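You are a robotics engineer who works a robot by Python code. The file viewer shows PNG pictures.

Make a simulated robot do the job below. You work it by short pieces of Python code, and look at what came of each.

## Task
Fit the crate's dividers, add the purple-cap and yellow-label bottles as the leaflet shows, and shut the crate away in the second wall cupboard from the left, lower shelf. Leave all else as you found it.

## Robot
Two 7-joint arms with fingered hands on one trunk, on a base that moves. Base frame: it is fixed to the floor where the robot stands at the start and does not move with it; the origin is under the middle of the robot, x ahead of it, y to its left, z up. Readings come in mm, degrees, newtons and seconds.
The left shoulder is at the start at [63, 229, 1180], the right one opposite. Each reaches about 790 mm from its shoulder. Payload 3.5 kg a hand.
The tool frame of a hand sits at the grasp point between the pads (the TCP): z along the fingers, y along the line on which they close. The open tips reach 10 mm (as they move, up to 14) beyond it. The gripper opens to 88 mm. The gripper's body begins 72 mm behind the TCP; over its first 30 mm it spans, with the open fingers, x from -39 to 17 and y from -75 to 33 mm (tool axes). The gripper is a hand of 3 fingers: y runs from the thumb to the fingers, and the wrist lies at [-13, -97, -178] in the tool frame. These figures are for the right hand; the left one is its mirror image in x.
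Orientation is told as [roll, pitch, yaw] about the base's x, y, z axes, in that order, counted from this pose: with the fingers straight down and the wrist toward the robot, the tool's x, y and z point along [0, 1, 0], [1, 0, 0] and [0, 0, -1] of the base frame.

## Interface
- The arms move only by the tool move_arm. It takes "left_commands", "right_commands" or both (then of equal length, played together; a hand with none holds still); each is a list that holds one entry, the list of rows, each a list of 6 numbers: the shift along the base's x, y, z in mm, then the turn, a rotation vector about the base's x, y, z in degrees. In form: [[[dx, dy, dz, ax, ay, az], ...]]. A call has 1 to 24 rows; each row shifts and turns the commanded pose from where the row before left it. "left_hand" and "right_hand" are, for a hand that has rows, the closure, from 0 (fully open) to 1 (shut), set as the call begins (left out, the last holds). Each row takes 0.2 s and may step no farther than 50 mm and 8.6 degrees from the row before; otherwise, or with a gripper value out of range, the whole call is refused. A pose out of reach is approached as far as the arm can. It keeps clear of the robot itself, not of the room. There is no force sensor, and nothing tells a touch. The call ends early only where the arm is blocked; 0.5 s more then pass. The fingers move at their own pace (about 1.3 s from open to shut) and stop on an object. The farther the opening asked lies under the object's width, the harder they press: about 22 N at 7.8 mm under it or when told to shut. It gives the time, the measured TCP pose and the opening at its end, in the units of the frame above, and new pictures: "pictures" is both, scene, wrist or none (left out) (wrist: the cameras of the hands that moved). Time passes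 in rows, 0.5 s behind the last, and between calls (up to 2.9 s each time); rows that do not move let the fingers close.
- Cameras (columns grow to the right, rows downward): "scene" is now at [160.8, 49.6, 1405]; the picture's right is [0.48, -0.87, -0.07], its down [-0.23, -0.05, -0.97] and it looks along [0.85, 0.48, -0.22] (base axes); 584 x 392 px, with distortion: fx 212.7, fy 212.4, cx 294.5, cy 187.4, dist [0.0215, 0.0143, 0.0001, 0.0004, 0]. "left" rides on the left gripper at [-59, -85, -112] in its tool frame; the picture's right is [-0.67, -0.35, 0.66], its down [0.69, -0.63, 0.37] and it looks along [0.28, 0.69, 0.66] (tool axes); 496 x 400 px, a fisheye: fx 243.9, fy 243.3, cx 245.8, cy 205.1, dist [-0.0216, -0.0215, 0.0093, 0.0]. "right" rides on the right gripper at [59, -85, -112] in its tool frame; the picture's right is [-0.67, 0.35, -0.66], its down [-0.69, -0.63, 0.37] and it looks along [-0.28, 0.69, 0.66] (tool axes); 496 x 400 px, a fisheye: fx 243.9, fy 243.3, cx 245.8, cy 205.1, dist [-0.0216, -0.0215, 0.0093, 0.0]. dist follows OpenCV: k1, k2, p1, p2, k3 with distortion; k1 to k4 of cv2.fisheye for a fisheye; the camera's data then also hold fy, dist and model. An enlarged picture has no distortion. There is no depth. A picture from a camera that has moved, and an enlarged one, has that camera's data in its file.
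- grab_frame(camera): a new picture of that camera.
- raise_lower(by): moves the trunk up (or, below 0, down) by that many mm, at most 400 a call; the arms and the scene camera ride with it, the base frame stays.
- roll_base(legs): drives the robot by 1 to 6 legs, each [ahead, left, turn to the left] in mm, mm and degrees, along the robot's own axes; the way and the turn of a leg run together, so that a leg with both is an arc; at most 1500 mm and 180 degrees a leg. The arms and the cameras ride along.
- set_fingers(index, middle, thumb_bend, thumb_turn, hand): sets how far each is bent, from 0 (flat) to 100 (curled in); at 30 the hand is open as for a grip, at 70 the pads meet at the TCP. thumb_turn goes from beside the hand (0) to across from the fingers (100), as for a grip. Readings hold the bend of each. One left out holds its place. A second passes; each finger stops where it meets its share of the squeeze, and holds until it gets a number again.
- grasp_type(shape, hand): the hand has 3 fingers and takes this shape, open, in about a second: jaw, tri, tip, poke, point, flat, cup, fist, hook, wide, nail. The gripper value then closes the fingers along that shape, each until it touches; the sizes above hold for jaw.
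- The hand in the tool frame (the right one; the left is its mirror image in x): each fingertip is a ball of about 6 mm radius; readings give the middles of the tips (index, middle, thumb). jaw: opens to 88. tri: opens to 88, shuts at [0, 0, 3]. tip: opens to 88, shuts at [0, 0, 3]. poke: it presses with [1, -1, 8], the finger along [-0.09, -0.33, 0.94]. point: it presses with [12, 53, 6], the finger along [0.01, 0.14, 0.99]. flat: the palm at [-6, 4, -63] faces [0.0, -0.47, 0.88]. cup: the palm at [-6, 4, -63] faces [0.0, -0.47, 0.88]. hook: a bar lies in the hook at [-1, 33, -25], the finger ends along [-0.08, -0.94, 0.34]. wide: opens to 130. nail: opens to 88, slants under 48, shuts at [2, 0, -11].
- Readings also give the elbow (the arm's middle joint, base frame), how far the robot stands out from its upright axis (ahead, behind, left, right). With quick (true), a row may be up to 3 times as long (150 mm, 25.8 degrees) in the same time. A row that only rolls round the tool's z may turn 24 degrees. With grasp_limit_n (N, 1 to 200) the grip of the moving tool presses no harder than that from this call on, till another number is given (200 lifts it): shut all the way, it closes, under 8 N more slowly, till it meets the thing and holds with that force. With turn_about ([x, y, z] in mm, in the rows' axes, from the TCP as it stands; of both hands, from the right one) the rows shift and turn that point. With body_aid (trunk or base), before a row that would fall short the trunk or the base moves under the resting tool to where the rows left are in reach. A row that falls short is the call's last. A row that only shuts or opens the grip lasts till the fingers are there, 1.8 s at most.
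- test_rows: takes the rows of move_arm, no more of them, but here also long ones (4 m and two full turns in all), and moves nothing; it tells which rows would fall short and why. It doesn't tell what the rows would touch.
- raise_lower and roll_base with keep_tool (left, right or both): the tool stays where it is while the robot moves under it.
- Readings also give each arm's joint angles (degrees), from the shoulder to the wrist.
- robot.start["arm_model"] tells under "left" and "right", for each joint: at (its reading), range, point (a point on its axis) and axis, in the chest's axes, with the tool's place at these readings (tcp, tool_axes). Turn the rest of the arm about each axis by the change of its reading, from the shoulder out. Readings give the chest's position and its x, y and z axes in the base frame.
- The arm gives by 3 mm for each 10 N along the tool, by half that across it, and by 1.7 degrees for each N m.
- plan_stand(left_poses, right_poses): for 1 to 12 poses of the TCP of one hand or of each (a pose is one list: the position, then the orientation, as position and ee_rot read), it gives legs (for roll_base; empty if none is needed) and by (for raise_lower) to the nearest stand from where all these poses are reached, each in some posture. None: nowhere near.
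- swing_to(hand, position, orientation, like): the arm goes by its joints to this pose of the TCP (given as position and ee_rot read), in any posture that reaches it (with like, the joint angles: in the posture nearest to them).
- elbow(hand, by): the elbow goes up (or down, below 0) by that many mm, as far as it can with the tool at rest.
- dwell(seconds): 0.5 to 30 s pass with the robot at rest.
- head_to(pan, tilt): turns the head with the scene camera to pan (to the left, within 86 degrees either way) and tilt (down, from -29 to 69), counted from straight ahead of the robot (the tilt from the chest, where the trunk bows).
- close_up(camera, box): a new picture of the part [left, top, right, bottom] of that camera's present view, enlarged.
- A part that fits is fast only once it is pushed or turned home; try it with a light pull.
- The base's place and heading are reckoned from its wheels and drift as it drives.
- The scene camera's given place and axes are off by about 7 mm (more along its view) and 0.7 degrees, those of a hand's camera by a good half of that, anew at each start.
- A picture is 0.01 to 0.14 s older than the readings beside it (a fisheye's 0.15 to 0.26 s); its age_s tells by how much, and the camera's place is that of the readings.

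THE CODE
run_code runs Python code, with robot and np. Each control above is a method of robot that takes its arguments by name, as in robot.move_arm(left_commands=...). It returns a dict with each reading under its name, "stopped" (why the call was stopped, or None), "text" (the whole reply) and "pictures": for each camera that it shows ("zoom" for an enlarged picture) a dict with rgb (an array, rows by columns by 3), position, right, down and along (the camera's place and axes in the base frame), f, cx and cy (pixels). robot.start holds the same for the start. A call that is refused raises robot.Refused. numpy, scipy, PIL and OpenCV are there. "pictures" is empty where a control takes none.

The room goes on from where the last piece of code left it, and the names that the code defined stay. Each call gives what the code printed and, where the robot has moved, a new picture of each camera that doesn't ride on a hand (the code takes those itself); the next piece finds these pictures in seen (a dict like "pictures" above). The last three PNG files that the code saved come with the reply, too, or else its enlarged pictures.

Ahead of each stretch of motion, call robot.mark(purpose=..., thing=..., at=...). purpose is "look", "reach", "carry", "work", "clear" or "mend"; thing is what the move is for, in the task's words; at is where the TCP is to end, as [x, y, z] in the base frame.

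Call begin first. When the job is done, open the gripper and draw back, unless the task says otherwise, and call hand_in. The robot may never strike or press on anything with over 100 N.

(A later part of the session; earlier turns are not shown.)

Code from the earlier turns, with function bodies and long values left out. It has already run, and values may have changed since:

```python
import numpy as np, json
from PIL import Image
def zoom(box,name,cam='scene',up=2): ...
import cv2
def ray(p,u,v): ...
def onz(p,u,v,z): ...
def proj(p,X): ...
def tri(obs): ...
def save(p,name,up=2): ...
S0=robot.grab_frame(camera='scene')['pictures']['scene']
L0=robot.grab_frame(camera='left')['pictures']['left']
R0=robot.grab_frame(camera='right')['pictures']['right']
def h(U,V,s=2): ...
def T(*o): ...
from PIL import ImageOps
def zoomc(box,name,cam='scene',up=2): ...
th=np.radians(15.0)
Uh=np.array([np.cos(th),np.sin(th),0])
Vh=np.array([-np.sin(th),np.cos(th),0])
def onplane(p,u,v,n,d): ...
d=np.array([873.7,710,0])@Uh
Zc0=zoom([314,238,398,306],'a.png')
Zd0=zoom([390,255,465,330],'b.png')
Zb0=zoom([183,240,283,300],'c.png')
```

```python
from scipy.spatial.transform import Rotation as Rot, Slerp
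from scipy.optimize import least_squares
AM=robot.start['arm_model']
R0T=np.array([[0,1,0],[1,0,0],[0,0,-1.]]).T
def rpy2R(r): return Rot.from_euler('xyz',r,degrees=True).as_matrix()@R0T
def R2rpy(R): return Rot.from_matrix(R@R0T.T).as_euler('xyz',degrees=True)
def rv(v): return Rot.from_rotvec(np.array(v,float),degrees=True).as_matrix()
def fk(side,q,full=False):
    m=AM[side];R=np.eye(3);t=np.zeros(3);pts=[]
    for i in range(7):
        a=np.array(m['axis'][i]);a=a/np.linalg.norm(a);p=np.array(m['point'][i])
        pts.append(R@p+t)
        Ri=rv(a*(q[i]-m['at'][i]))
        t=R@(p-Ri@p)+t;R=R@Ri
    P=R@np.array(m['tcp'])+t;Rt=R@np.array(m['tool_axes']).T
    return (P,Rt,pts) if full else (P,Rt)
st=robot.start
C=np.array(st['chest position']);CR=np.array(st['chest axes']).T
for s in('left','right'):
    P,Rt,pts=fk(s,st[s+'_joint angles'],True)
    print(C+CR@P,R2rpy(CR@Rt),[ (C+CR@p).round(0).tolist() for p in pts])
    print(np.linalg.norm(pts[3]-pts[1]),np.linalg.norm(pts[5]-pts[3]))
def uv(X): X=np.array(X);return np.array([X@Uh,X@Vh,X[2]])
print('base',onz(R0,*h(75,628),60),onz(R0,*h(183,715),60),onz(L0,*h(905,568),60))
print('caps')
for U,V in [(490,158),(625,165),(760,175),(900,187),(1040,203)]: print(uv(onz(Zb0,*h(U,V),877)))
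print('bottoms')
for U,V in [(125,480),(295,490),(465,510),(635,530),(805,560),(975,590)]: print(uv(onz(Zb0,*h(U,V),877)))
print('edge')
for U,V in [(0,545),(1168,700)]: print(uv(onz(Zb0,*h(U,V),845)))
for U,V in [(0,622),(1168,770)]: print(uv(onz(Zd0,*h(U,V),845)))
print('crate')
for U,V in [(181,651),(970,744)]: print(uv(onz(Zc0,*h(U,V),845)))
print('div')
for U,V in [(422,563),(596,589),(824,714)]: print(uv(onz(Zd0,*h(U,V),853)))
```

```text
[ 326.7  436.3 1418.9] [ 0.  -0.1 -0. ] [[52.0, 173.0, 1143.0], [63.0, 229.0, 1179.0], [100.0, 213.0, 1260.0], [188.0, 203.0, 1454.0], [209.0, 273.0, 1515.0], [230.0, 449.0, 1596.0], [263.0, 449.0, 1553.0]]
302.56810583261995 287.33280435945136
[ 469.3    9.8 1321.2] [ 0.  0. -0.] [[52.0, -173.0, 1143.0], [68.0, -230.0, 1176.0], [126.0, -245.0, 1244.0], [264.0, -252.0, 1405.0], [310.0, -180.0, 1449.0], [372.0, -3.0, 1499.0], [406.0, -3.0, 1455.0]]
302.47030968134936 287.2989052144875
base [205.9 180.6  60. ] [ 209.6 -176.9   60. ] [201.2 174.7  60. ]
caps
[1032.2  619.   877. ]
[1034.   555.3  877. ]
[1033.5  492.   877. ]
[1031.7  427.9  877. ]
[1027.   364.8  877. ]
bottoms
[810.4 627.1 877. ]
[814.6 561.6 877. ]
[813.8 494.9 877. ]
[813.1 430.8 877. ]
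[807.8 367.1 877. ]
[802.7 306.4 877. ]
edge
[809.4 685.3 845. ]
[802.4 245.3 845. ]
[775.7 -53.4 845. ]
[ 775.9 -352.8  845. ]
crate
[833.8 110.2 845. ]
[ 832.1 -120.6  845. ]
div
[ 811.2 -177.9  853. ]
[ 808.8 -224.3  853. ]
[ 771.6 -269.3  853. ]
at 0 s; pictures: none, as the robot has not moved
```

```python
robot.mark(purpose='reach',thing='long divider',at=[920,-30,1000])
r=robot.roll_base(legs=[[440,55,15.2]])
print(r['text'])
S1a=r['pictures']['scene']
robot.mark(purpose='look',thing='crate and dividers',at=r['right_position'])
r=robot.head_to(pan=-10,tilt=40)
print(r['text'])
last=r
```

```text
t: 2.9
left_position: [625.4, 619.1, 1417.9]
left_ee_rot: [0.0, 0.0, 14.7]
left_finger_gap: 87.5
left_shape: jaw
left_bend: [30.0, 30.0, 30.0, 97.0]
left_fingertips: [[-5.3, 49.7, 1.7], [9.0, 49.3, 3.2], [-0.4, -50.3, 0.6]]
left_joint angles: [163.5, 23.3, 90.2, 75.4, -65.7, -133.9, -20.1]
left_elbow: [550.2, 358.3, 1456.8]
right_position: [873.1, 243.6, 1320.5]
right_ee_rot: [0.0, 0.1, 14.8]
right_finger_gap: 87.7
right_shape: jaw
right_bend: [30.0, 30.0, 30.0, 97.0]
right_fingertips: [[4.9, 49.3, 2.5], [-9.2, 51.0, 3.0], [-0.2, -49.3, 0.9]]
right_joint angles: [145.1, 41.4, -84.9, 76.1, -112.7, 110.5, -150.0]
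right_elbow: [738.1, -63.9, 1404.6]
trunk travel left (down, up): [-225.0, 229.0]
robot x, y, heading: [419.6, 117.4, 14.6]
stands out: [533.0, 251.0, 504.0, 316.0]
chest position: [433.4, 118.5, 1147.5]
chest axes: [[0.9576, 0.2518, -0.1403], [-0.2544, 0.9671, -0.0005], [0.1355, 0.0361, 0.9901]]
head pan, tilt: [29.0, 5.8]
t: 4.4
left_position: [628.6, 619.8, 1416.6]
left_ee_rot: [-0.1, 0.1, 14.7]
left_finger_gap: 87.5
left_shape: jaw
left_bend: [30.0, 30.0, 30.0, 97.0]
left_fingertips: [[-5.3, 49.7, 1.7], [9.0, 49.3, 3.2], [-0.4, -50.3, 0.6]]
left_joint angles: [163.4, 23.3, 90.3, 75.3, -65.7, -133.8, -20.0]
left_elbow: [550.1, 359.0, 1451.3]
right_position: [874.7, 245.4, 1319.2]
right_ee_rot: [0.0, 0.2, 14.8]
right_finger_gap: 87.7
right_shape: jaw
right_bend: [30.0, 30.0, 30.0, 97.0]
right_fingertips: [[4.9, 49.3, 2.5], [-9.2, 51.0, 3.0], [-0.2, -49.3, 0.9]]
right_joint angles: [145.1, 41.3, -84.9, 76.0, -112.7, 110.4, -150.0]
right_elbow: [738.1, -63.9, 1404.6]
trunk travel left (down, up): [-225.0, 229.0]
robot x, y, heading: [419.3, 117.3, 14.6]
stands out: [536.0, 251.0, 505.0, 316.0]
chest position: [434.3, 118.4, 1148.0]
chest axes: [[0.9573, 0.2516, -0.1421], [-0.2543, 0.9671, -0.0007], [0.1373, 0.0368, 0.9898]]
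head pan, tilt: [-10.1, 40.0]
at 4 s; pictures: scene
```

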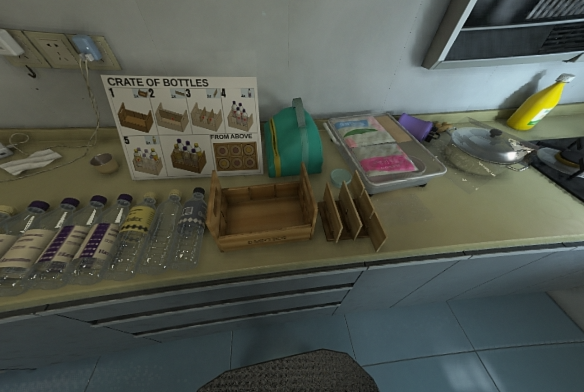

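```python
S1=seen['scene']
print({k:(np.round(v,4).tolist() if isinstance(v,np.ndarray) else v) for k,v in S1.items() if k!='rgb'})
Zc1=zoom([205,165,325,255],'a.png')
Zd1=zoom([300,160,400,260],'b.png')
L1=robot.grab_frame(camera='left')['pictures']['left']
R1=robot.grab_frame(camera='right')['pictures']['right']
im=Image.new('RGB',(992,400));im.paste(Image.fromarray(L1['rgb']),(0,0));im.paste(Image.fromarray(R1['rgb']),(496,0));im.resize((1488,600),Image.LANCZOS).save('c.png')
```

```text
{'position': [574.3, 138.7, 1346.5], 'right': [0.0832, -0.9962, 0.0255], 'down': [-0.7397, -0.0789, -0.6683], 'along': [0.6678, 0.0367, -0.7434], 'f': 212.7, 'cx': 294.5, 'cy': 187.4, 'fy': 212.4, 'dist': [0.0215, 0.0143, 0.0001, 0.0004, 0.0], 'model': 'radial', 'age_s': 0.047}
at 4 s; pictures: a.png, b.png, c.png
```

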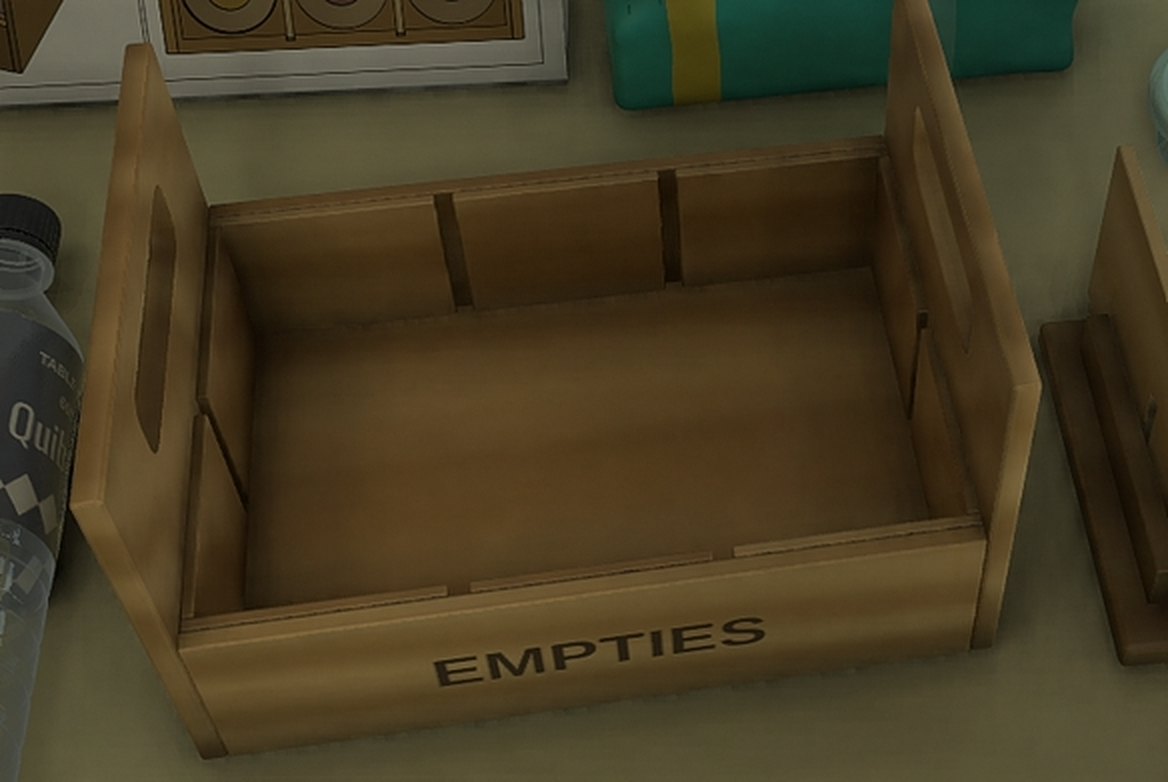

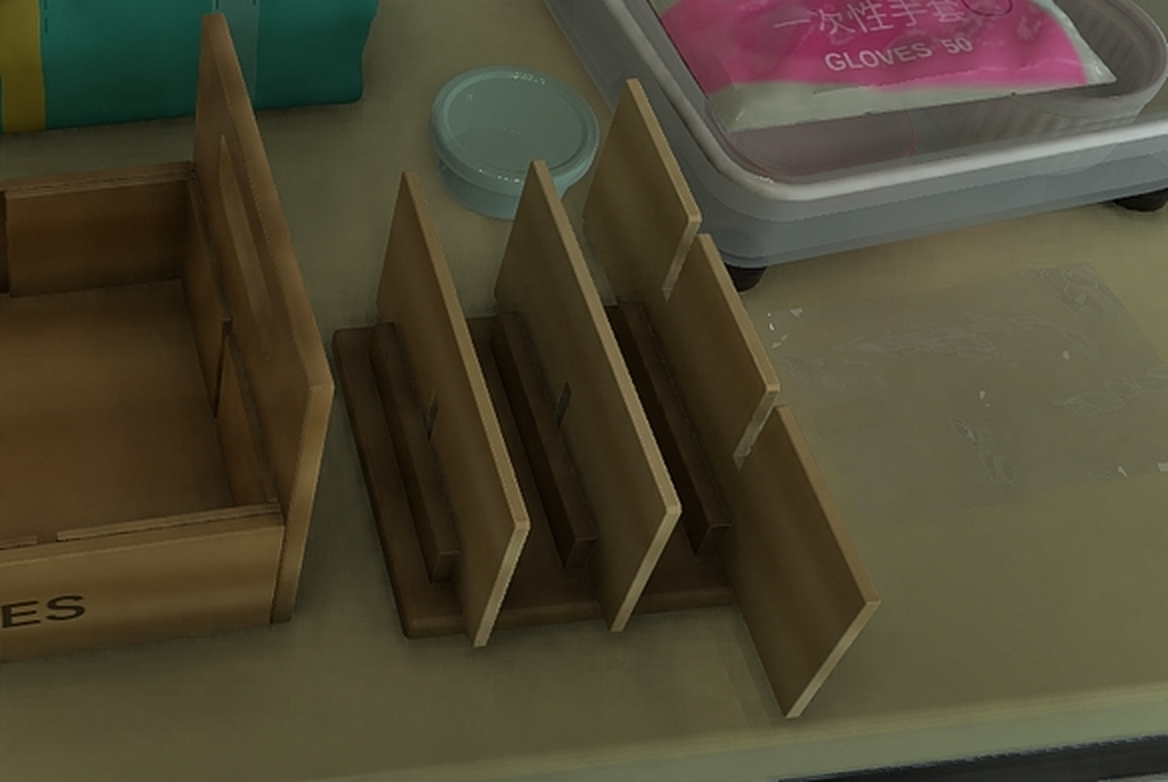

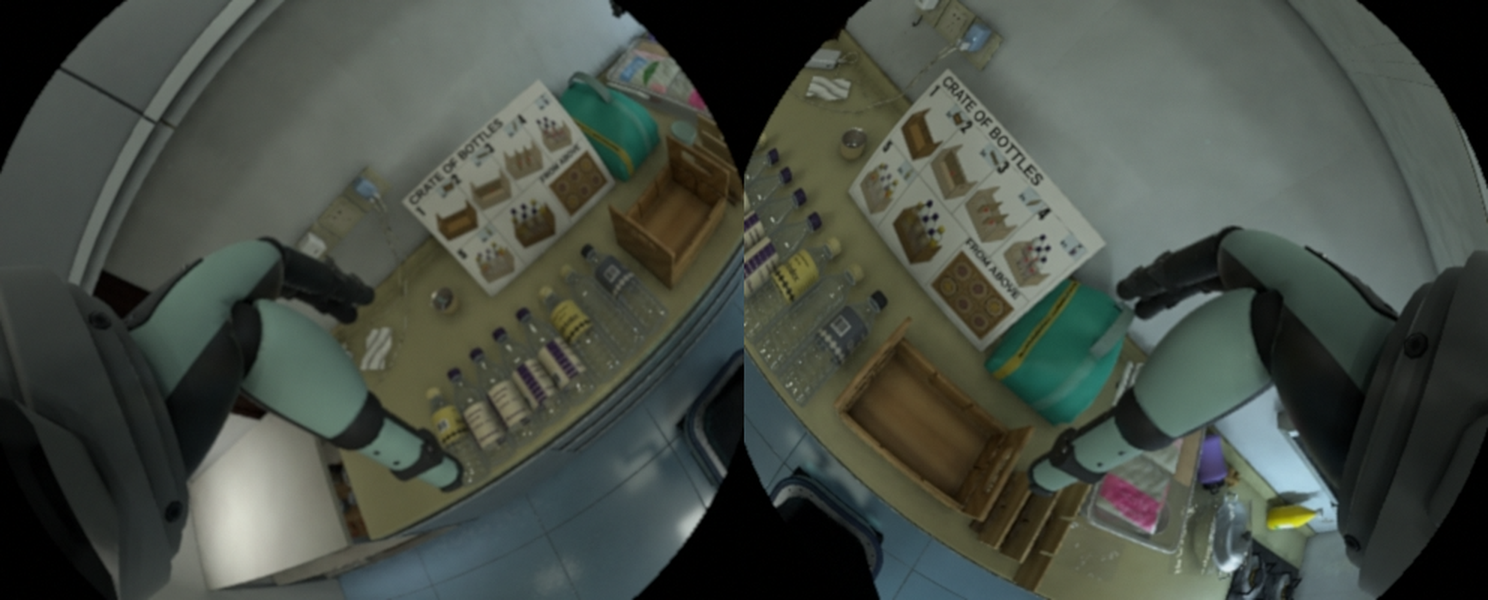

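```python
ZcR1=zoom([50,205,205,350],'a.png',cam='right')
ZcL1=zoom([400,80,495,195],'b.png',cam='left')
Zc1b=zoom([205,160,325,255],'c.png')
for z in (ZcR1,ZcL1,Zc1b): print(z['rgb'].shape,{k:(np.round(v,4).tolist() if isinstance(v,np.ndarray) else v) for k,v in z.items() if k!='rgb'})
for z in (R1,L1): print(z['rgb'].shape,{k:(np.round(v,4).tolist() if isinstance(v,np.ndarray) else v) for k,v in z.items() if k!='rgb'})
```

```text
(496, 496, 3) {'position': [779.1, 280.9, 1430.8], 'right': [0.5105, -0.5565, 0.6554], 'down': [-0.4345, -0.8248, -0.362], 'along': [0.742, -0.1, -0.6629], 'f': 416.4, 'cx': 566.3, 'cy': 37.8, 'age_s': 0.205}
(496, 496, 3) {'position': [561.2, 542.3, 1529.2], 'right': [-0.1676, -0.7373, -0.6544], 'down': [-0.7842, 0.502, -0.3648], 'along': [0.5975, 0.452, -0.6623], 'f': 236.7, 'cx': -11.7, 'cy': 507.3, 'age_s': 0.217}
(391, 584, 3) {'position': [574.3, 138.7, 1346.5], 'right': [0.0832, -0.9962, 0.0255], 'down': [-0.7397, -0.0789, -0.6683], 'along': [0.6678, 0.0367, -0.7434], 'f': 876.6, 'cx': 412.8, 'cy': 113.1, 'age_s': 0.047}
(400, 496, 3) {'position': [779.1, 280.9, 1430.8], 'right': [0.5105, -0.5565, 0.6554], 'down': [-0.4345, -0.8248, -0.362], 'along': [0.742, -0.1, -0.6629], 'f': 243.9, 'cx': 245.8, 'cy': 205.1, 'fy': 243.3, 'dist': [-0.0216, -0.0215, 0.0093, 0.0], 'model': 'fisheye', 'age_s': 0.205}
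(400, 496, 3) {'position': [561.2, 542.3, 1529.2], 'right': [-0.1676, -0.7373, -0.6544], 'down': [-0.7842, 0.502, -0.3648], 'along': [0.5975, 0.452, -0.6623], 'f': 243.9, 'cx': 245.8, 'cy': 205.1, 'fy': 243.3, 'dist': [-0.0216, -0.0215, 0.0093, 0.0], 'model': 'fisheye', 'age_s': 0.217}
at 4 s; pictures: a.png, b.png, c.png
```

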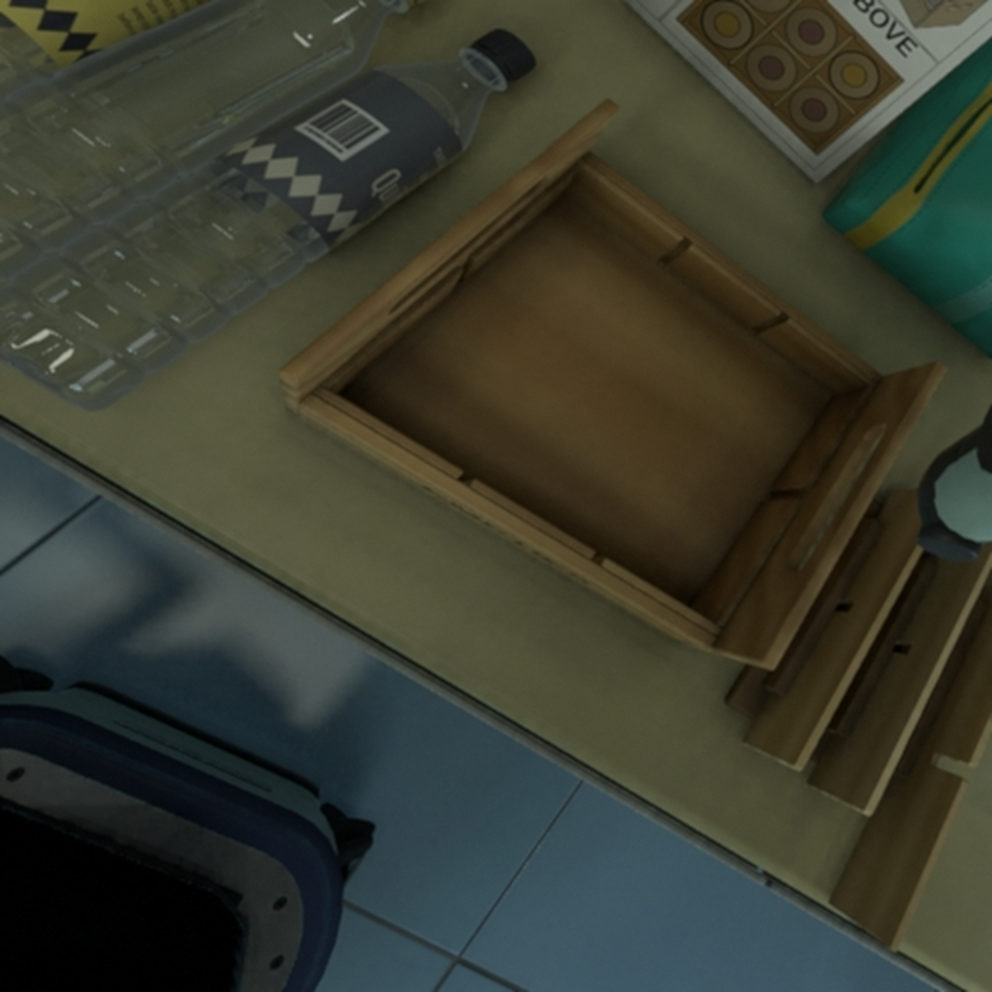

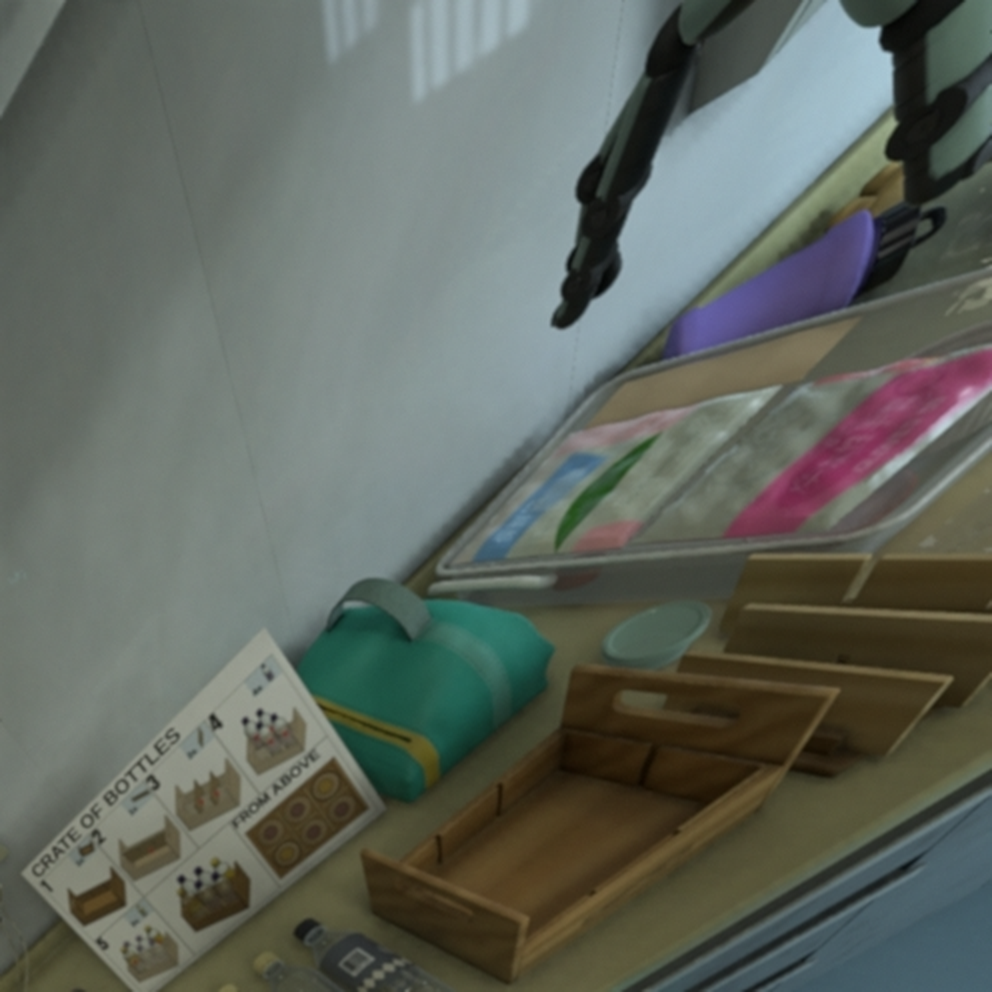

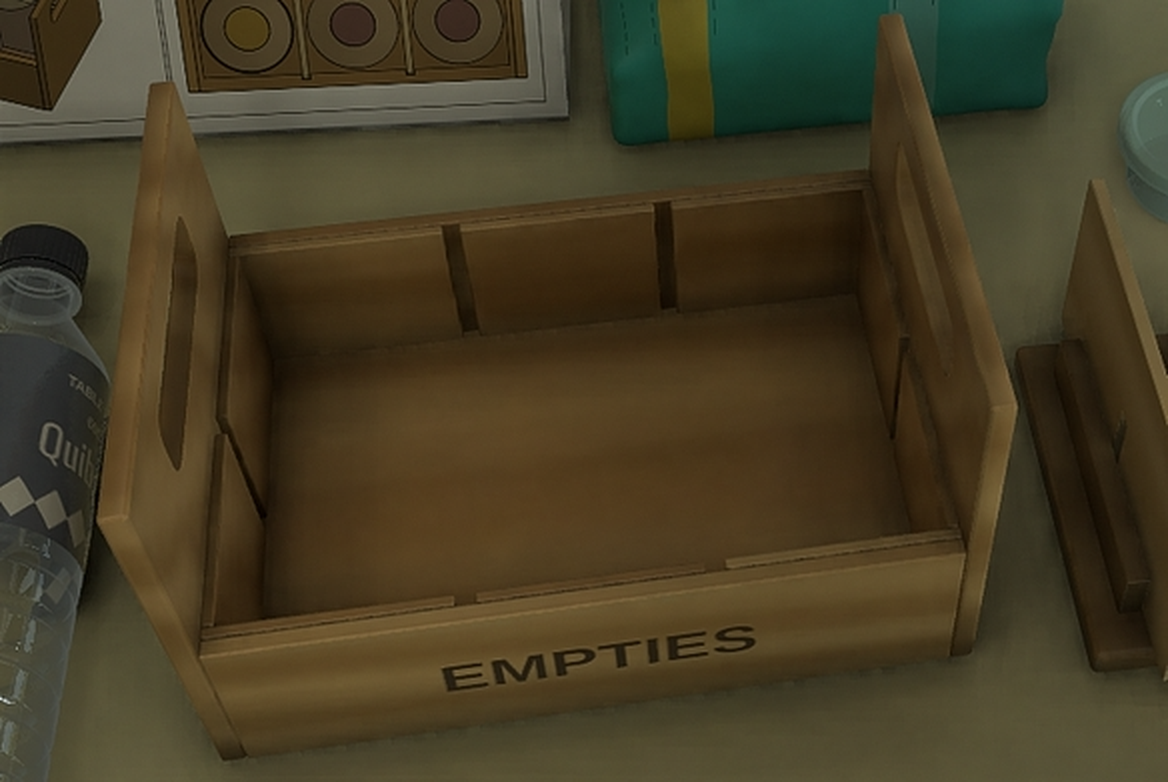

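```python
CAL={'scene':np.zeros(6),'left':np.zeros(6),'right':np.zeros(6)}
def corr(p,cam,cal=None,odo=None):
    c=(cal or CAL)[cam]
    A=np.stack([p['right'],p['down'],p['along']],1)
    U_,_,Vt=np.linalg.svd(A);A=U_@Vt
    pos=np.array(p['position'])+A@c[:3];A=A@rv(c[3:])
    if odo is not None:
        Rz=rv([0,0,odo[2]]);pos=Rz@pos+np.array([odo[0],odo[1],0]);A=Rz@A
    q=dict(p);q.update(position=pos,right=A[:,0],down=A[:,1],along=A[:,2]);return q
names=['cx','cy','z0','yaw','L','W','H','h','t','tl','g','s','dx','dy','dyaw','dsp','Ls','Ll','dt','dh','dz']
x0=dict(cx=880,cy=232,z0=845,yaw=15,L=230,W=156,H=135,h=70,t=7,tl=3,g=6.5,s=69,dx=915,dy=14,dyaw=15,dsp=45,Ls=140,Ll=212,dt=4,dh=70,dz=8)
def cp(m,a,b,z): return np.array([m['cx'],m['cy'],m['z0']])+rv([0,0,m['yaw']])@np.array([a,b,z])
def dp(m,a,b,z): return np.array([m['dx'],m['dy'],m['z0']+m['dz']])+rv([0,0,m['dyaw']])@np.array([a,b,z])
def PT(m,n):
    L,W,H,hh,t,tl,g,s=[m[k] for k in('L','W','H','h','t','tl','g','s')]
    k=n.split('_');sg={'L':1,'R':-1,'F':-1,'B':1}
    if k[0]=='top': return cp(m,sg[k[1][0]]*W/2,sg[k[1][1]]*(L/2-(t if k[2]=='i' else 0)),H)
    if k[0]=='bot': return cp(m,sg[k[1][0]]*W/2,sg[k[1][1]]*(L/2-(t if k[2]=='i' else 0)),0)
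    if k[0]=='wall': return cp(m,sg[k[1][0]]*W/2,sg[k[1][1]]*(L/2-t),hh)
    if k[0]=='gr': return cp(m,sg[k[1][0]]*(W/2-t-tl),sg[k[1][1]]*s/2+sg[k[2]]*g/2,hh)
    if k[0]=='d':
        i=int(k[1]);Ln=m['Ll'] if i==2 else m['Ls']
        return dp(m,sg[k[2][0]]*Ln/2+m.get('da%d'%i,0),(1-i)*m['dsp']+m.get('db%d'%i,0),m['dh'] if k[2][1]=='t' else 0)
OBS=[]
def add(p,cam,stand,w,**pts):
    for n,(U,V) in pts.items(): OBS.append((p,cam,stand,w,n,h(U,V)))
add(Zc1b,'scene',1,1,top_BL_o=(150,85),top_BL_i=(172,83),top_FL_o=(99,519),top_FL_i=(129,517),bot_FL_o=(221,759),bot_FL_i=(245,756),top_BR_i=(879,16),top_BR_o=(901,14),top_FR_i=(992,406),top_FR_o=(1017,405),bot_FR_i=(952,656),bot_FR_o=(973,653),wall_FL=(204,656),wall_FR=(965,553),wall_BL=(229,236),wall_BR=(870,170),gr_BL_L=(441,231),gr_BL_R=(459,229),gr_BR_L=(654,209),gr_BR_R=(672,207),gr_FL_L=(453,597),gr_FL_R=(477,594),gr_FR_L=(703,563),gr_FR_R=(726,560))
add(Zc0,'scene',0,1,top_BL_o=(220,32),top_BL_i=(240,33),top_FL_o=(165,272),top_FL_i=(190,274),bot_FL_o=(181,651),bot_FL_i=(204,654),top_BR_i=(882,69),top_BR_o=(905,70),top_FR_i=(960,336),top_FR_o=(988,338),bot_FR_i=(945,742),bot_FR_o=(970,744),wall_FL=(199,481),wall_FR=(949,556),wall_BL=(246,210),wall_BR=(877,257),gr_BL_L=(440,235),gr_BL_R=(458,236),gr_BR_L=(648,251),gr_BR_R=(666,252),gr_FR_L=(673,511),gr_FR_R=(695,513))
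add(ZcR1,'right',1,1,top_BL_o=(606,99),top_BL_i=(619,107),top_FL_o=(279,374),top_FL_i=(298,386),top_BR_i=(936,363),top_BR_o=(947,369),top_FR_i=(762,663),top_FR_o=(775,670),wall_BL=(590,150),wall_BR=(880,375),wall_FR=(711,647),gr_FL_L=(464,470),gr_FL_R=(474,477),gr_FR_L=(595,552),gr_FR_R=(604,558),d_0_Ft=(798,768),d_1_Ft=(869,813),d_0_Fb=(745,742),d_1_Fb=(809,783),d_2_Fb=(831,903),d_2_Ft=(895,949))
add(ZcL1,'left',1,.7,top_BL_o=(361,851),top_FL_o=(521,925),bot_FL_o=(512,979),top_BR_i=(573,668),top_FR_i=(836,694),bot_BL_o=(374,910),d_0_Ft=(950,678),d_0_Bt=(682,655),d_1_Bt=(743,605),d_2_Bt=(750,556))
add(Zd1,'scene',1,1,d_0_Bt=(409,171),d_0_Ft=(523,525),d_0_Fb=(480,645),d_1_Bt=(538,160),d_1_Ft=(674,511),d_1_Fb=(616,630),d_2_Bt=(632,79),d_2_Ft=(873,602),d_2_Fb=(793,716),top_FR_o=(334,385),bot_FR_o=(292,621))
add(Zd0,'scene',0,1,d_0_Bt=(344,80),d_0_Ft=(435,350),d_0_Fb=(422,563),d_1_Bt=(491,94),d_1_Ft=(613,372),d_1_Fb=(596,589),d_2_Bt=(610,50),d_2_Ft=(850,488),d_2_Fb=(824,714),top_FR_o=(221,143),bot_FR_o=(206,511))
add(L0,'left',0,1,bot_FR_o=(720,245),bot_FL_o=(658,338),d_2_Fb=(776,191),top_BL_o=(573,281))
add(R0,'right',0,1,bot_FR_o=(327,341),bot_FL_o=(206,262),d_2_Fb=(399,419),top_BR_o=(400,233))
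for k in('da0','da2','db2'): x0[k]=0; names.append(k)
NST=2
def unpack(x):
    m=dict(zip(names,x));n=len(names)
    cal={c:x[n+6*i:n+6*i+6] for i,c in enumerate(('scene','left','right'))}
    return m,cal,x[n+18:n+21]
EXTRA=[]
def res(x):
    m,cal,odo=unpack(x);out=[];cache={}
    for p,cam,stand,w,n,px in OBS:
        if id(p) not in cache: cache[id(p)]=corr(p,cam,cal,odo if stand==0 else None)
        X=PT(m,n) if isinstance(n,str) else n
        out+=list(w*(proj(cache[id(p)],X)[0]-px)/0.8)
    out+=list(cal['scene']/np.array([4,4,6,.45,.45,.45]))
    for c in('left','right'): out+=list(cal[c]/np.array([2.5,2.5,3.5,.27,.27,.27]))
    out+=list(odo/np.array([10,10,1.]))
    out+=[(m['dt']-4)/.1,(m['tl']-3)/2]
    return np.array(out)
xx=np.r_[[x0[k] for k in names],np.zeros(21)].astype(float)
sol=least_squares(res,xx,loss='soft_l1');xx=sol.x;M,cal,odo=unpack(xx)
sd=np.sqrt(np.diag(np.linalg.inv(sol.jac.T@sol.jac)))
print({k:(round(float(v),2),round(float(s_),2)) for k,v,s_ in zip(names,xx,sd)})
np.set_printoptions(precision=2)
print(cal,odo)
rr=res(xx)[:2*len(OBS)].reshape(-1,2);print(np.sqrt((rr**2).mean()))
for o,e in zip(OBS,rr):
    if np.hypot(*e)>1.8: print(o[1],o[2],o[4],e)
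```

```text
{'cx': (906.02, 3.68), 'cy': (235.8, 2.12), 'z0': (821.9, 5.86), 'yaw': (14.63, 0.12), 'L': (238.86, 2.09), 'W': (160.07, 1.46), 'H': (138.22, 1.26), 'h': (64.78, 0.67), 't': (7.41, 0.2), 'tl': (0.68, 0.3), 'g': (6.44, 0.29), 's': (73.59, 0.71), 'dx': (932.0, 3.98), 'dy': (6.69, 2.7), 'dyaw': (12.4, 0.16), 'dsp': (47.84, 0.54), 'Ls': (147.89, 1.48), 'Ll': (222.27, 2.19), 'dt': (4.0, 0.1), 'dh': (76.28, 0.8), 'dz': (11.68, 0.7), 'da0': (0.08, 0.38), 'da2': (0.36, 0.49), 'db2': (-0.17, 0.58)}
{'scene': array([ 0.88,  1.13,  2.51, -0.22, -0.04, -0.17]), 'left': array([-1.23,  0.09, -1.6 ,  0.02, -0.04, -0.01]), 'right': array([-0.19,  5.3 ,  3.02, -0.48,  0.12,  0.14])} [-1.55  4.36 -0.26]
0.9269653473712983
scene 1 top_BL_i [ 1.75 -0.67]
scene 1 wall_FL [-3.92  0.08]
right 1 gr_FL_L [-1.11  1.97]
right 1 gr_FL_R [0.26 2.19]
left 1 top_FL_o [ 1.09 -1.68]
left 1 bot_FL_o [-1.01  2.24]
left 1 top_FR_i [-2.61  0.23]
left 1 d_0_Bt [ 1.74 -1.66]
left 0 bot_FL_o [0.84 3.22]
left 0 top_BL_o [-6.19 -1.06]
right 0 d_2_Fb [-0.11  2.  ]
right 0 top_BR_o [ 3.29 -0.35]
at 4 s; pictures: none, as the robot has not moved
```

```python
import time
def pose(side,r=None):
    r=r or last
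    return np.array(r[side+'_position'],float),rpy2R(r[side+'_ee_rot'])
def path(P0,Ra,wps,step=42,astep=7.8,ease=True,nmin=1,blend=25):
    # wps: list of (P,R); returns list of (P,R) samples, corners rounded, eased at both ends
    Ps=[np.array(P0,float)]+[np.array(w[0],float) for w in wps];Rs=[Ra]+[w[1] for w in wps]
    seg=[max(np.linalg.norm(Ps[i+1]-Ps[i])/step,Rot.from_matrix(Rs[i+1]@Rs[i].T).magnitude()*57.3/astep,1e-3) for i in range(len(wps))]
    s=np.r_[0,np.cumsum(seg)];tot=s[-1]
    sl=Slerp(s,Rot.from_matrix(np.array(Rs)));Ps=np.array(Ps)
    n=max(int(np.ceil(tot+(1.0 if ease else 0))),nmin)
    w=np.ones(n)
    if ease and n>=3: w[0]=.5;w[-1]=.5
    t=np.cumsum(w)/w.sum()*tot
    out=[]
    for k,ti in enumerate(t):
        ti=min(ti,tot);b=min(blend/step,ti,tot-ti)
        tt=np.linspace(ti-b,ti+b,7)
        P=np.stack([np.interp(tt,s,Ps[:,j]) for j in range(3)],1).mean(0)
        out.append((P,sl(np.clip(tt,0,tot)).mean().as_matrix()))
    return out
def torows(P0,Ra,smp):
    rows=[];P,R=np.array(P0,float),Ra
    for Q,S in smp:
        rows.append([round(float(v),3) for v in np.r_[Q-P,Rot.from_matrix(S@R.T).as_rotvec(degrees=True)]]);P,R=Q,S
    return rows
def brief(r,sides=('left','right')):
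    print('t',r.get('t'),'stopped:',r['stopped'])
    for s in sides: print(' ',s,r[s+'_position'],r[s+'_ee_rot'],'gap',r[s+'_finger_gap'],'q',r[s+'_joint angles'],'elb',r[s+'_elbow'])
    print('  chest',r['chest position'],'base',r['robot x, y, heading'])
def test(side,wps,**k):
    P,R=pose(side);rows=torows(P,R,path(P,R,wps,**k))
    r=robot.test_rows(**{side+'_commands':[rows[:24]]});print(len(rows),'rows:',r['text']);return r
def go(side,wps,hand=None,limit=None,pre=0,post=0,quiet=False,aid=None,**k):
    global last
    P,R=pose(side);rows=[[0]*6]*pre+torows(P,R,path(P,R,wps,**k))+[[0]*6]*post
    while rows:
        a={side+'_commands':[rows[:24]]};rows=rows[24:]
        if hand is not None: a[side+'_hand']=hand
        if limit is not None: a['grasp_limit_n']=limit
        if aid: a['body_aid']=aid
        last=robot.move_arm(**a)
        if last['stopped']: break
    if not quiet: brief(last,(side,))
    return last
def grip(side,c,limit=None):
    global last
    a={side+'_commands':[[[0]*6]],side+'_hand':c}
    if limit is not None: a['grasp_limit_n']=limit
    last=robot.move_arm(**a);brief(last,(side,));print('  tips',last[side+'_fingertips'],last[side+'_bend']);return last
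def Y(a): return rpy2R([0,0,a])
G=dp(M,0,-M['dsp'],M['dh']);print(G)
test('right',[(G+[0,0,110],Y(102.4)),(G+[0,0,-15],Y(102.4))])
test('right',[(G+[0,0,110],Y(102.4)),(cp(M,0,0,230),Y(14.6)),(cp(M,0,0,70),Y(14.6))],step=50,astep=20)
```

```text
[942.27 -40.03 909.86]
16 rows: right hand would fall short: row 6, 7, 8, 9, 10, 11, 12, 13 (row 6: joint 7 at its end (1 is at the shoulder); short by 12.0 mm and 3.0 degrees; another posture of the arm reaches the last pose; with body_aid the robot looks for a place from which the rows are in reach)
right fingertips at the last pose, as now bent (base frame): [[926.0, 4.0, 895.0], [940.0, 8.0, 894.0], [952.0, -92.0, 896.0]]
19 rows: right hand would fall short: row 5, 6, 7, 8, 9, 10, 11, 12 (row 5: joint 7 at its end (1 is at the shoulder); short by 34.0 mm and 7.0 degrees; another posture of the arm reaches the last pose; with body_aid the robot looks for a place from which the rows are in reach)
right fingertips at the last pose, as now bent (base frame): [[952.0, 250.0, 892.0], [956.0, 237.0, 891.0], [857.0, 221.0, 893.0]]
at 4 s; pictures: scene
```

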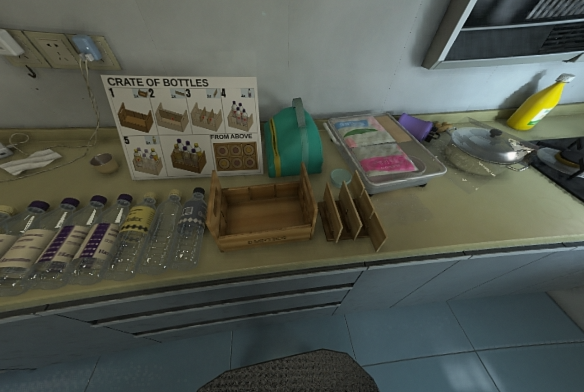

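```python
def chest(r=None):
    r=r or last; return np.array(r['chest position'],float),np.array(r['chest axes'],float).T
def fkb(side,q,ch=None):
    C,CR=ch or chest();P,R,pts=fk(side,q,True);return C+CR@P,CR@R,[C+CR@p for p in pts]
def ik(side,P,R,q0,ch=None,wq=0.02,wc=0.0):
    rg=np.array(AM[side]['range']);q0=np.clip(q0,rg[:,0]+1,rg[:,1]-1);mid=rg.mean(1);hr=(rg[:,1]-rg[:,0])/2
    def f(q):
        p,r,_=fkb(side,q,ch)
        return np.r_[p-P,3*Rot.from_matrix(r@R.T).as_rotvec(degrees=True),wq*(q-q0),wc*((q-mid)/hr)**3]
    s=least_squares(f,q0,bounds=(rg[:,0],rg[:,1]),xtol=1e-4,ftol=1e-4)
    return s.x,np.linalg.norm(s.fun[:6])
def iks(side,P,R,ch=None,n=24,seed=0):
    rng=np.random.default_rng(seed);rg=np.array(AM[side]['range']);out=[]
    for i in range(n):
        q,e=ik(side,P,R,rng.uniform(rg[:,0],rg[:,1]),ch,wq=0.0,wc=2.)
        if e<3 and not any(np.abs(q-o).max()<15 for o in out): out.append(q)
    return out
def margin(side,q):
    rg=np.array(AM[side]['range']);return np.minimum(q-rg[:,0],rg[:,1]-q).min()
np.set_printoptions(precision=1)
t0=time.time()
for nm,P,R in [('rack',G+[0,0,-15],Y(102.4)),('crate0',cp(M,0,0,70),Y(14.6)),('crate90',cp(M,0,0,70),Y(104.6)),('rack-90',G+[0,0,-15],Y(-77.6))]:
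    print(nm)
    for q in iks('right',P,R,n=12): print('  ',q,round(margin('right',q)),fkb('right',q)[2][3])
print(time.time()-t0)
```

```text
rack
   [ 63.9  79.4 -66.8  96.2 -74.   68.4  90.1] 48 [ 763.  -311.  1146.1]
   [ 108.    -2.4  129.5   95.7  -30.  -131.5 -111.3] 18 [ 802.5   74.9 1171.7]
   [ 38.3  61.9 -22.4  94.9 130.1 -97.9 -31.1] 34 [ 744.1 -297.8 1034.5]
crate0
   [  78.    32.3  -71.9  104.4   71.8 -106.   121.1] 40 [ 843.2  -86.6 1079.7]
   [ 114.2   30.4 -113.9  104.3 -141.2   67.9  -83.8] 23 [ 834.1  -25.8 1247.7]
crate90
   [ 86.6  42.1 -82.6  86.4 -83.3  53.1 126.7] 45 [ 851.8 -119.2 1135.9]
   [ 122.8   26.7 -141.2   85.4 -140.4  -33.9  -98. ] 6 [ 818.7   -8.3 1278.5]
   [ 63.6  30.5 -45.2  85.6 106.6 -86.2 -10.9] 53 [ 820.5 -109.7 1019.3]
rack-90
   [ 107.6   56.6 -116.7  106.6 -128.   105.9  -52.7] 30 [ 833.6 -168.2 1241.4]
   [  88.6   60.5  -91.2  106.9  122.2 -130.6 -154.6] 17 [ 832.1 -205.6 1174.1]
   [  42.9  -19.1   21.6  105.3  -12.3 -145.3  112.6] 4 [668.6  49.8 915.7]
10.729239463806152
at 4 s; pictures: none, as the robot has not moved
```

```python
test('right',[(G+[0,0,110],Y(-77.6)),(G+[0,0,-15],Y(-77.6))])
test('right',[(G+[0,0,110],Y(-77.6)),(cp(M,0,0,230),Y(14.6)),(cp(M,0,0,70),Y(14.6))],step=50,astep=20)
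test('right',[(G+[0,0,110],Y(-77.6)),(cp(M,0,37,230),Y(-75.4)),(cp(M,0,37,70),Y(-75.4))],step=50,astep=20)
```

```text
16 rows: every row is in reach
right fingertips at the last pose, as now bent (base frame): [[957.0, -89.0, 894.0], [943.0, -93.0, 893.0], [931.0, 6.0, 895.0]]
19 rows: every row is in reach
right fingertips at the last pose, as now bent (base frame): [[952.0, 250.0, 892.0], [956.0, 237.0, 891.0], [857.0, 221.0, 893.0]]
19 rows: every row is in reach
right fingertips at the last pose, as now bent (base frame): [[913.0, 223.0, 892.0], [900.0, 218.0, 891.0], [883.0, 317.0, 892.0]]
at 4 s; pictures: scene
```

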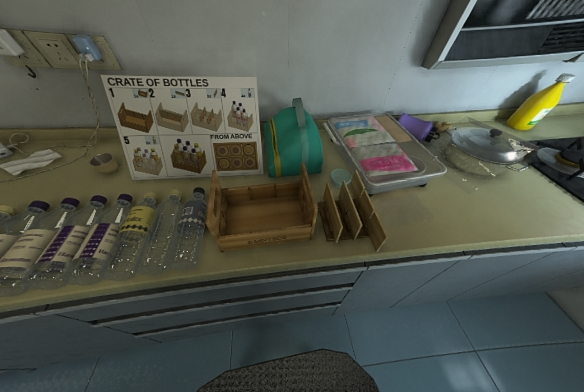

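```python
robot.mark(purpose='reach',thing='long divider',at=list(G+[0,0,-14]))
go('right',[(G+[0,0,85],Y(-77.6))],hand=0.55)
print(last['right_fingertips'])
def grab(c): return robot.grab_frame(camera=c)['pictures'][c]
R2=grab('right');save(R2,'a.png')
S2=grab('scene');Z2=zoom([260,90,420,260],'b.png')
```

```text
t 7.4 stopped: None
  right [942.6, -41.9, 994.5] [0.0, -0.2, -77.6] gap 38.4 q [114.3, 65.3, -107.2, 110.7, -133.2, 124.9, -69.1] elb [810.1, -197.9, 1279.4]
  chest [434.9, 118.2, 1149.2] base [419.3, 117.3, 14.6]
[[5.3, 26.6, 3.2], [-9.0, 24.8, 3.3], [-0.3, -25.2, 3.2]]
at 7 s; pictures: scene, a.png, b.png
```

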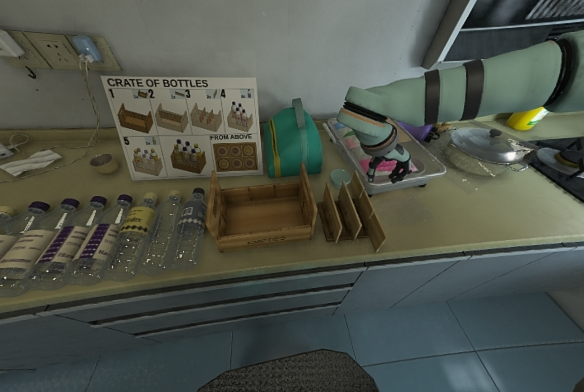

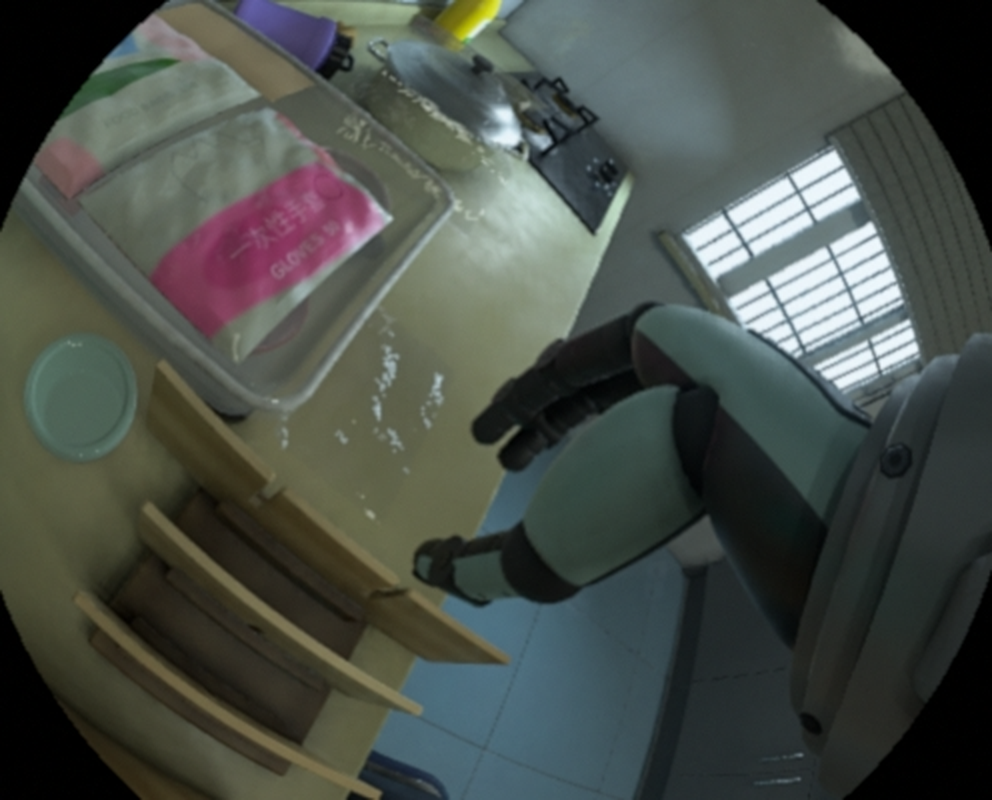

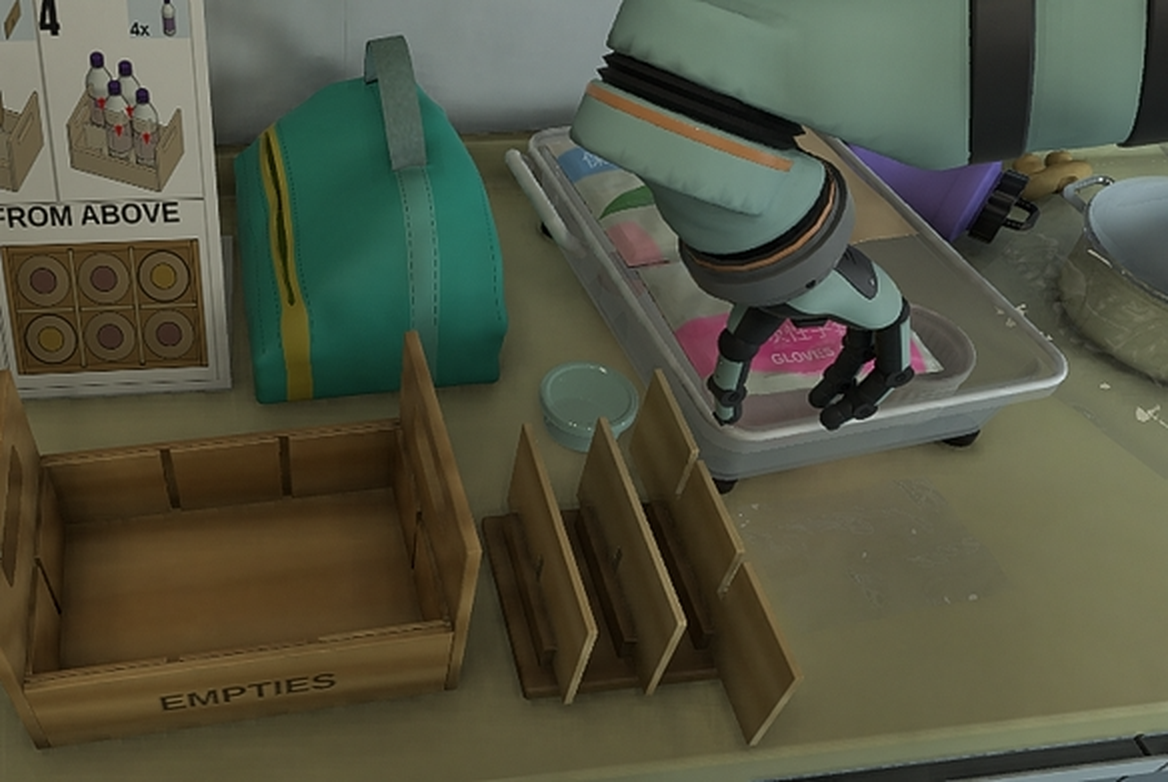

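```python
def tool2base(side,p,r=None):
    P,R=pose(side,r);return P+np.array(p,float)@R.T
def draw(p,name,segs=(),pts=(),cam=None,up=2,gain=1.0,circ=()):
    q=corr(p,cam) if cam else p
    im=np.array(Image.fromarray(p['rgb']).resize((p['rgb'].shape[1]*up,p['rgb'].shape[0]*up),Image.LANCZOS))
    if gain!=1: im=(255*(im/255.)**(1/gain)).astype(np.uint8)
    im=np.ascontiguousarray(im)
    f=lambda X:np.round(((proj(q,X)+.5)*up-.5)*16).astype(np.int32)
    for a,b in segs:
        cv2.polylines(im,[f(np.linspace(a,b,12))],False,(0,255,255),1,cv2.LINE_AA,4)
    for X in pts:
        cv2.circle(im,tuple(int(v) for v in f(X)[0]),40,(255,0,0),1,cv2.LINE_AA,4)
    for X,rad in circ:
        d=np.array(X)-q['position'];d/=np.linalg.norm(d);e1=np.cross(d,[0,0,1.]);e1/=np.linalg.norm(e1);e2=np.cross(d,e1)
        t=np.linspace(0,6.2832,40)[:,None]
        cv2.polylines(im,[f(np.array(X)+rad*(np.cos(t)*e1+np.sin(t)*e2))],True,(255,60,60),1,cv2.LINE_AA,4)
    if name: Image.fromarray(im).save(name)
    return im
def cu(cam,box): return robot.close_up(camera=cam,box=[int(round(b)) for b in box])['pictures']['zoom']
def look(cam,X,pad=6):
    p=grab(cam);px=proj(corr(p,cam),X);lo=px.min(0)-pad;hi=px.max(0)+pad
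    H_,W_=p['rgb'].shape[:2]
    return cu(cam,[max(lo[0],0),max(lo[1],0),min(hi[0],W_),min(hi[1],H_)])
tips2=tool2base('right',last['right_fingertips']);r2=last
ZR2=cu('right',[60,170,265,370]);draw(ZR2,'a.png',cam='right',pts=[PT(M,n) for n in('d_2_Bt','d_2_Ft','d_2_Bb','d_2_Fb','d_1_Bt','d_1_Ft')],gain=1.3)
ZR2t=cu('right',[195,190,285,305]);draw(ZR2t,'b.png',cam='right',circ=[(t,6) for t in tips2],gain=1.8)
ZS2t=cu('scene',[355,140,425,190]);draw(ZS2t,'c.png',cam='scene',circ=[(t,6) for t in tips2],gain=1.8)
```

```text
at 7 s; pictures: a.png, b.png, c.png
```

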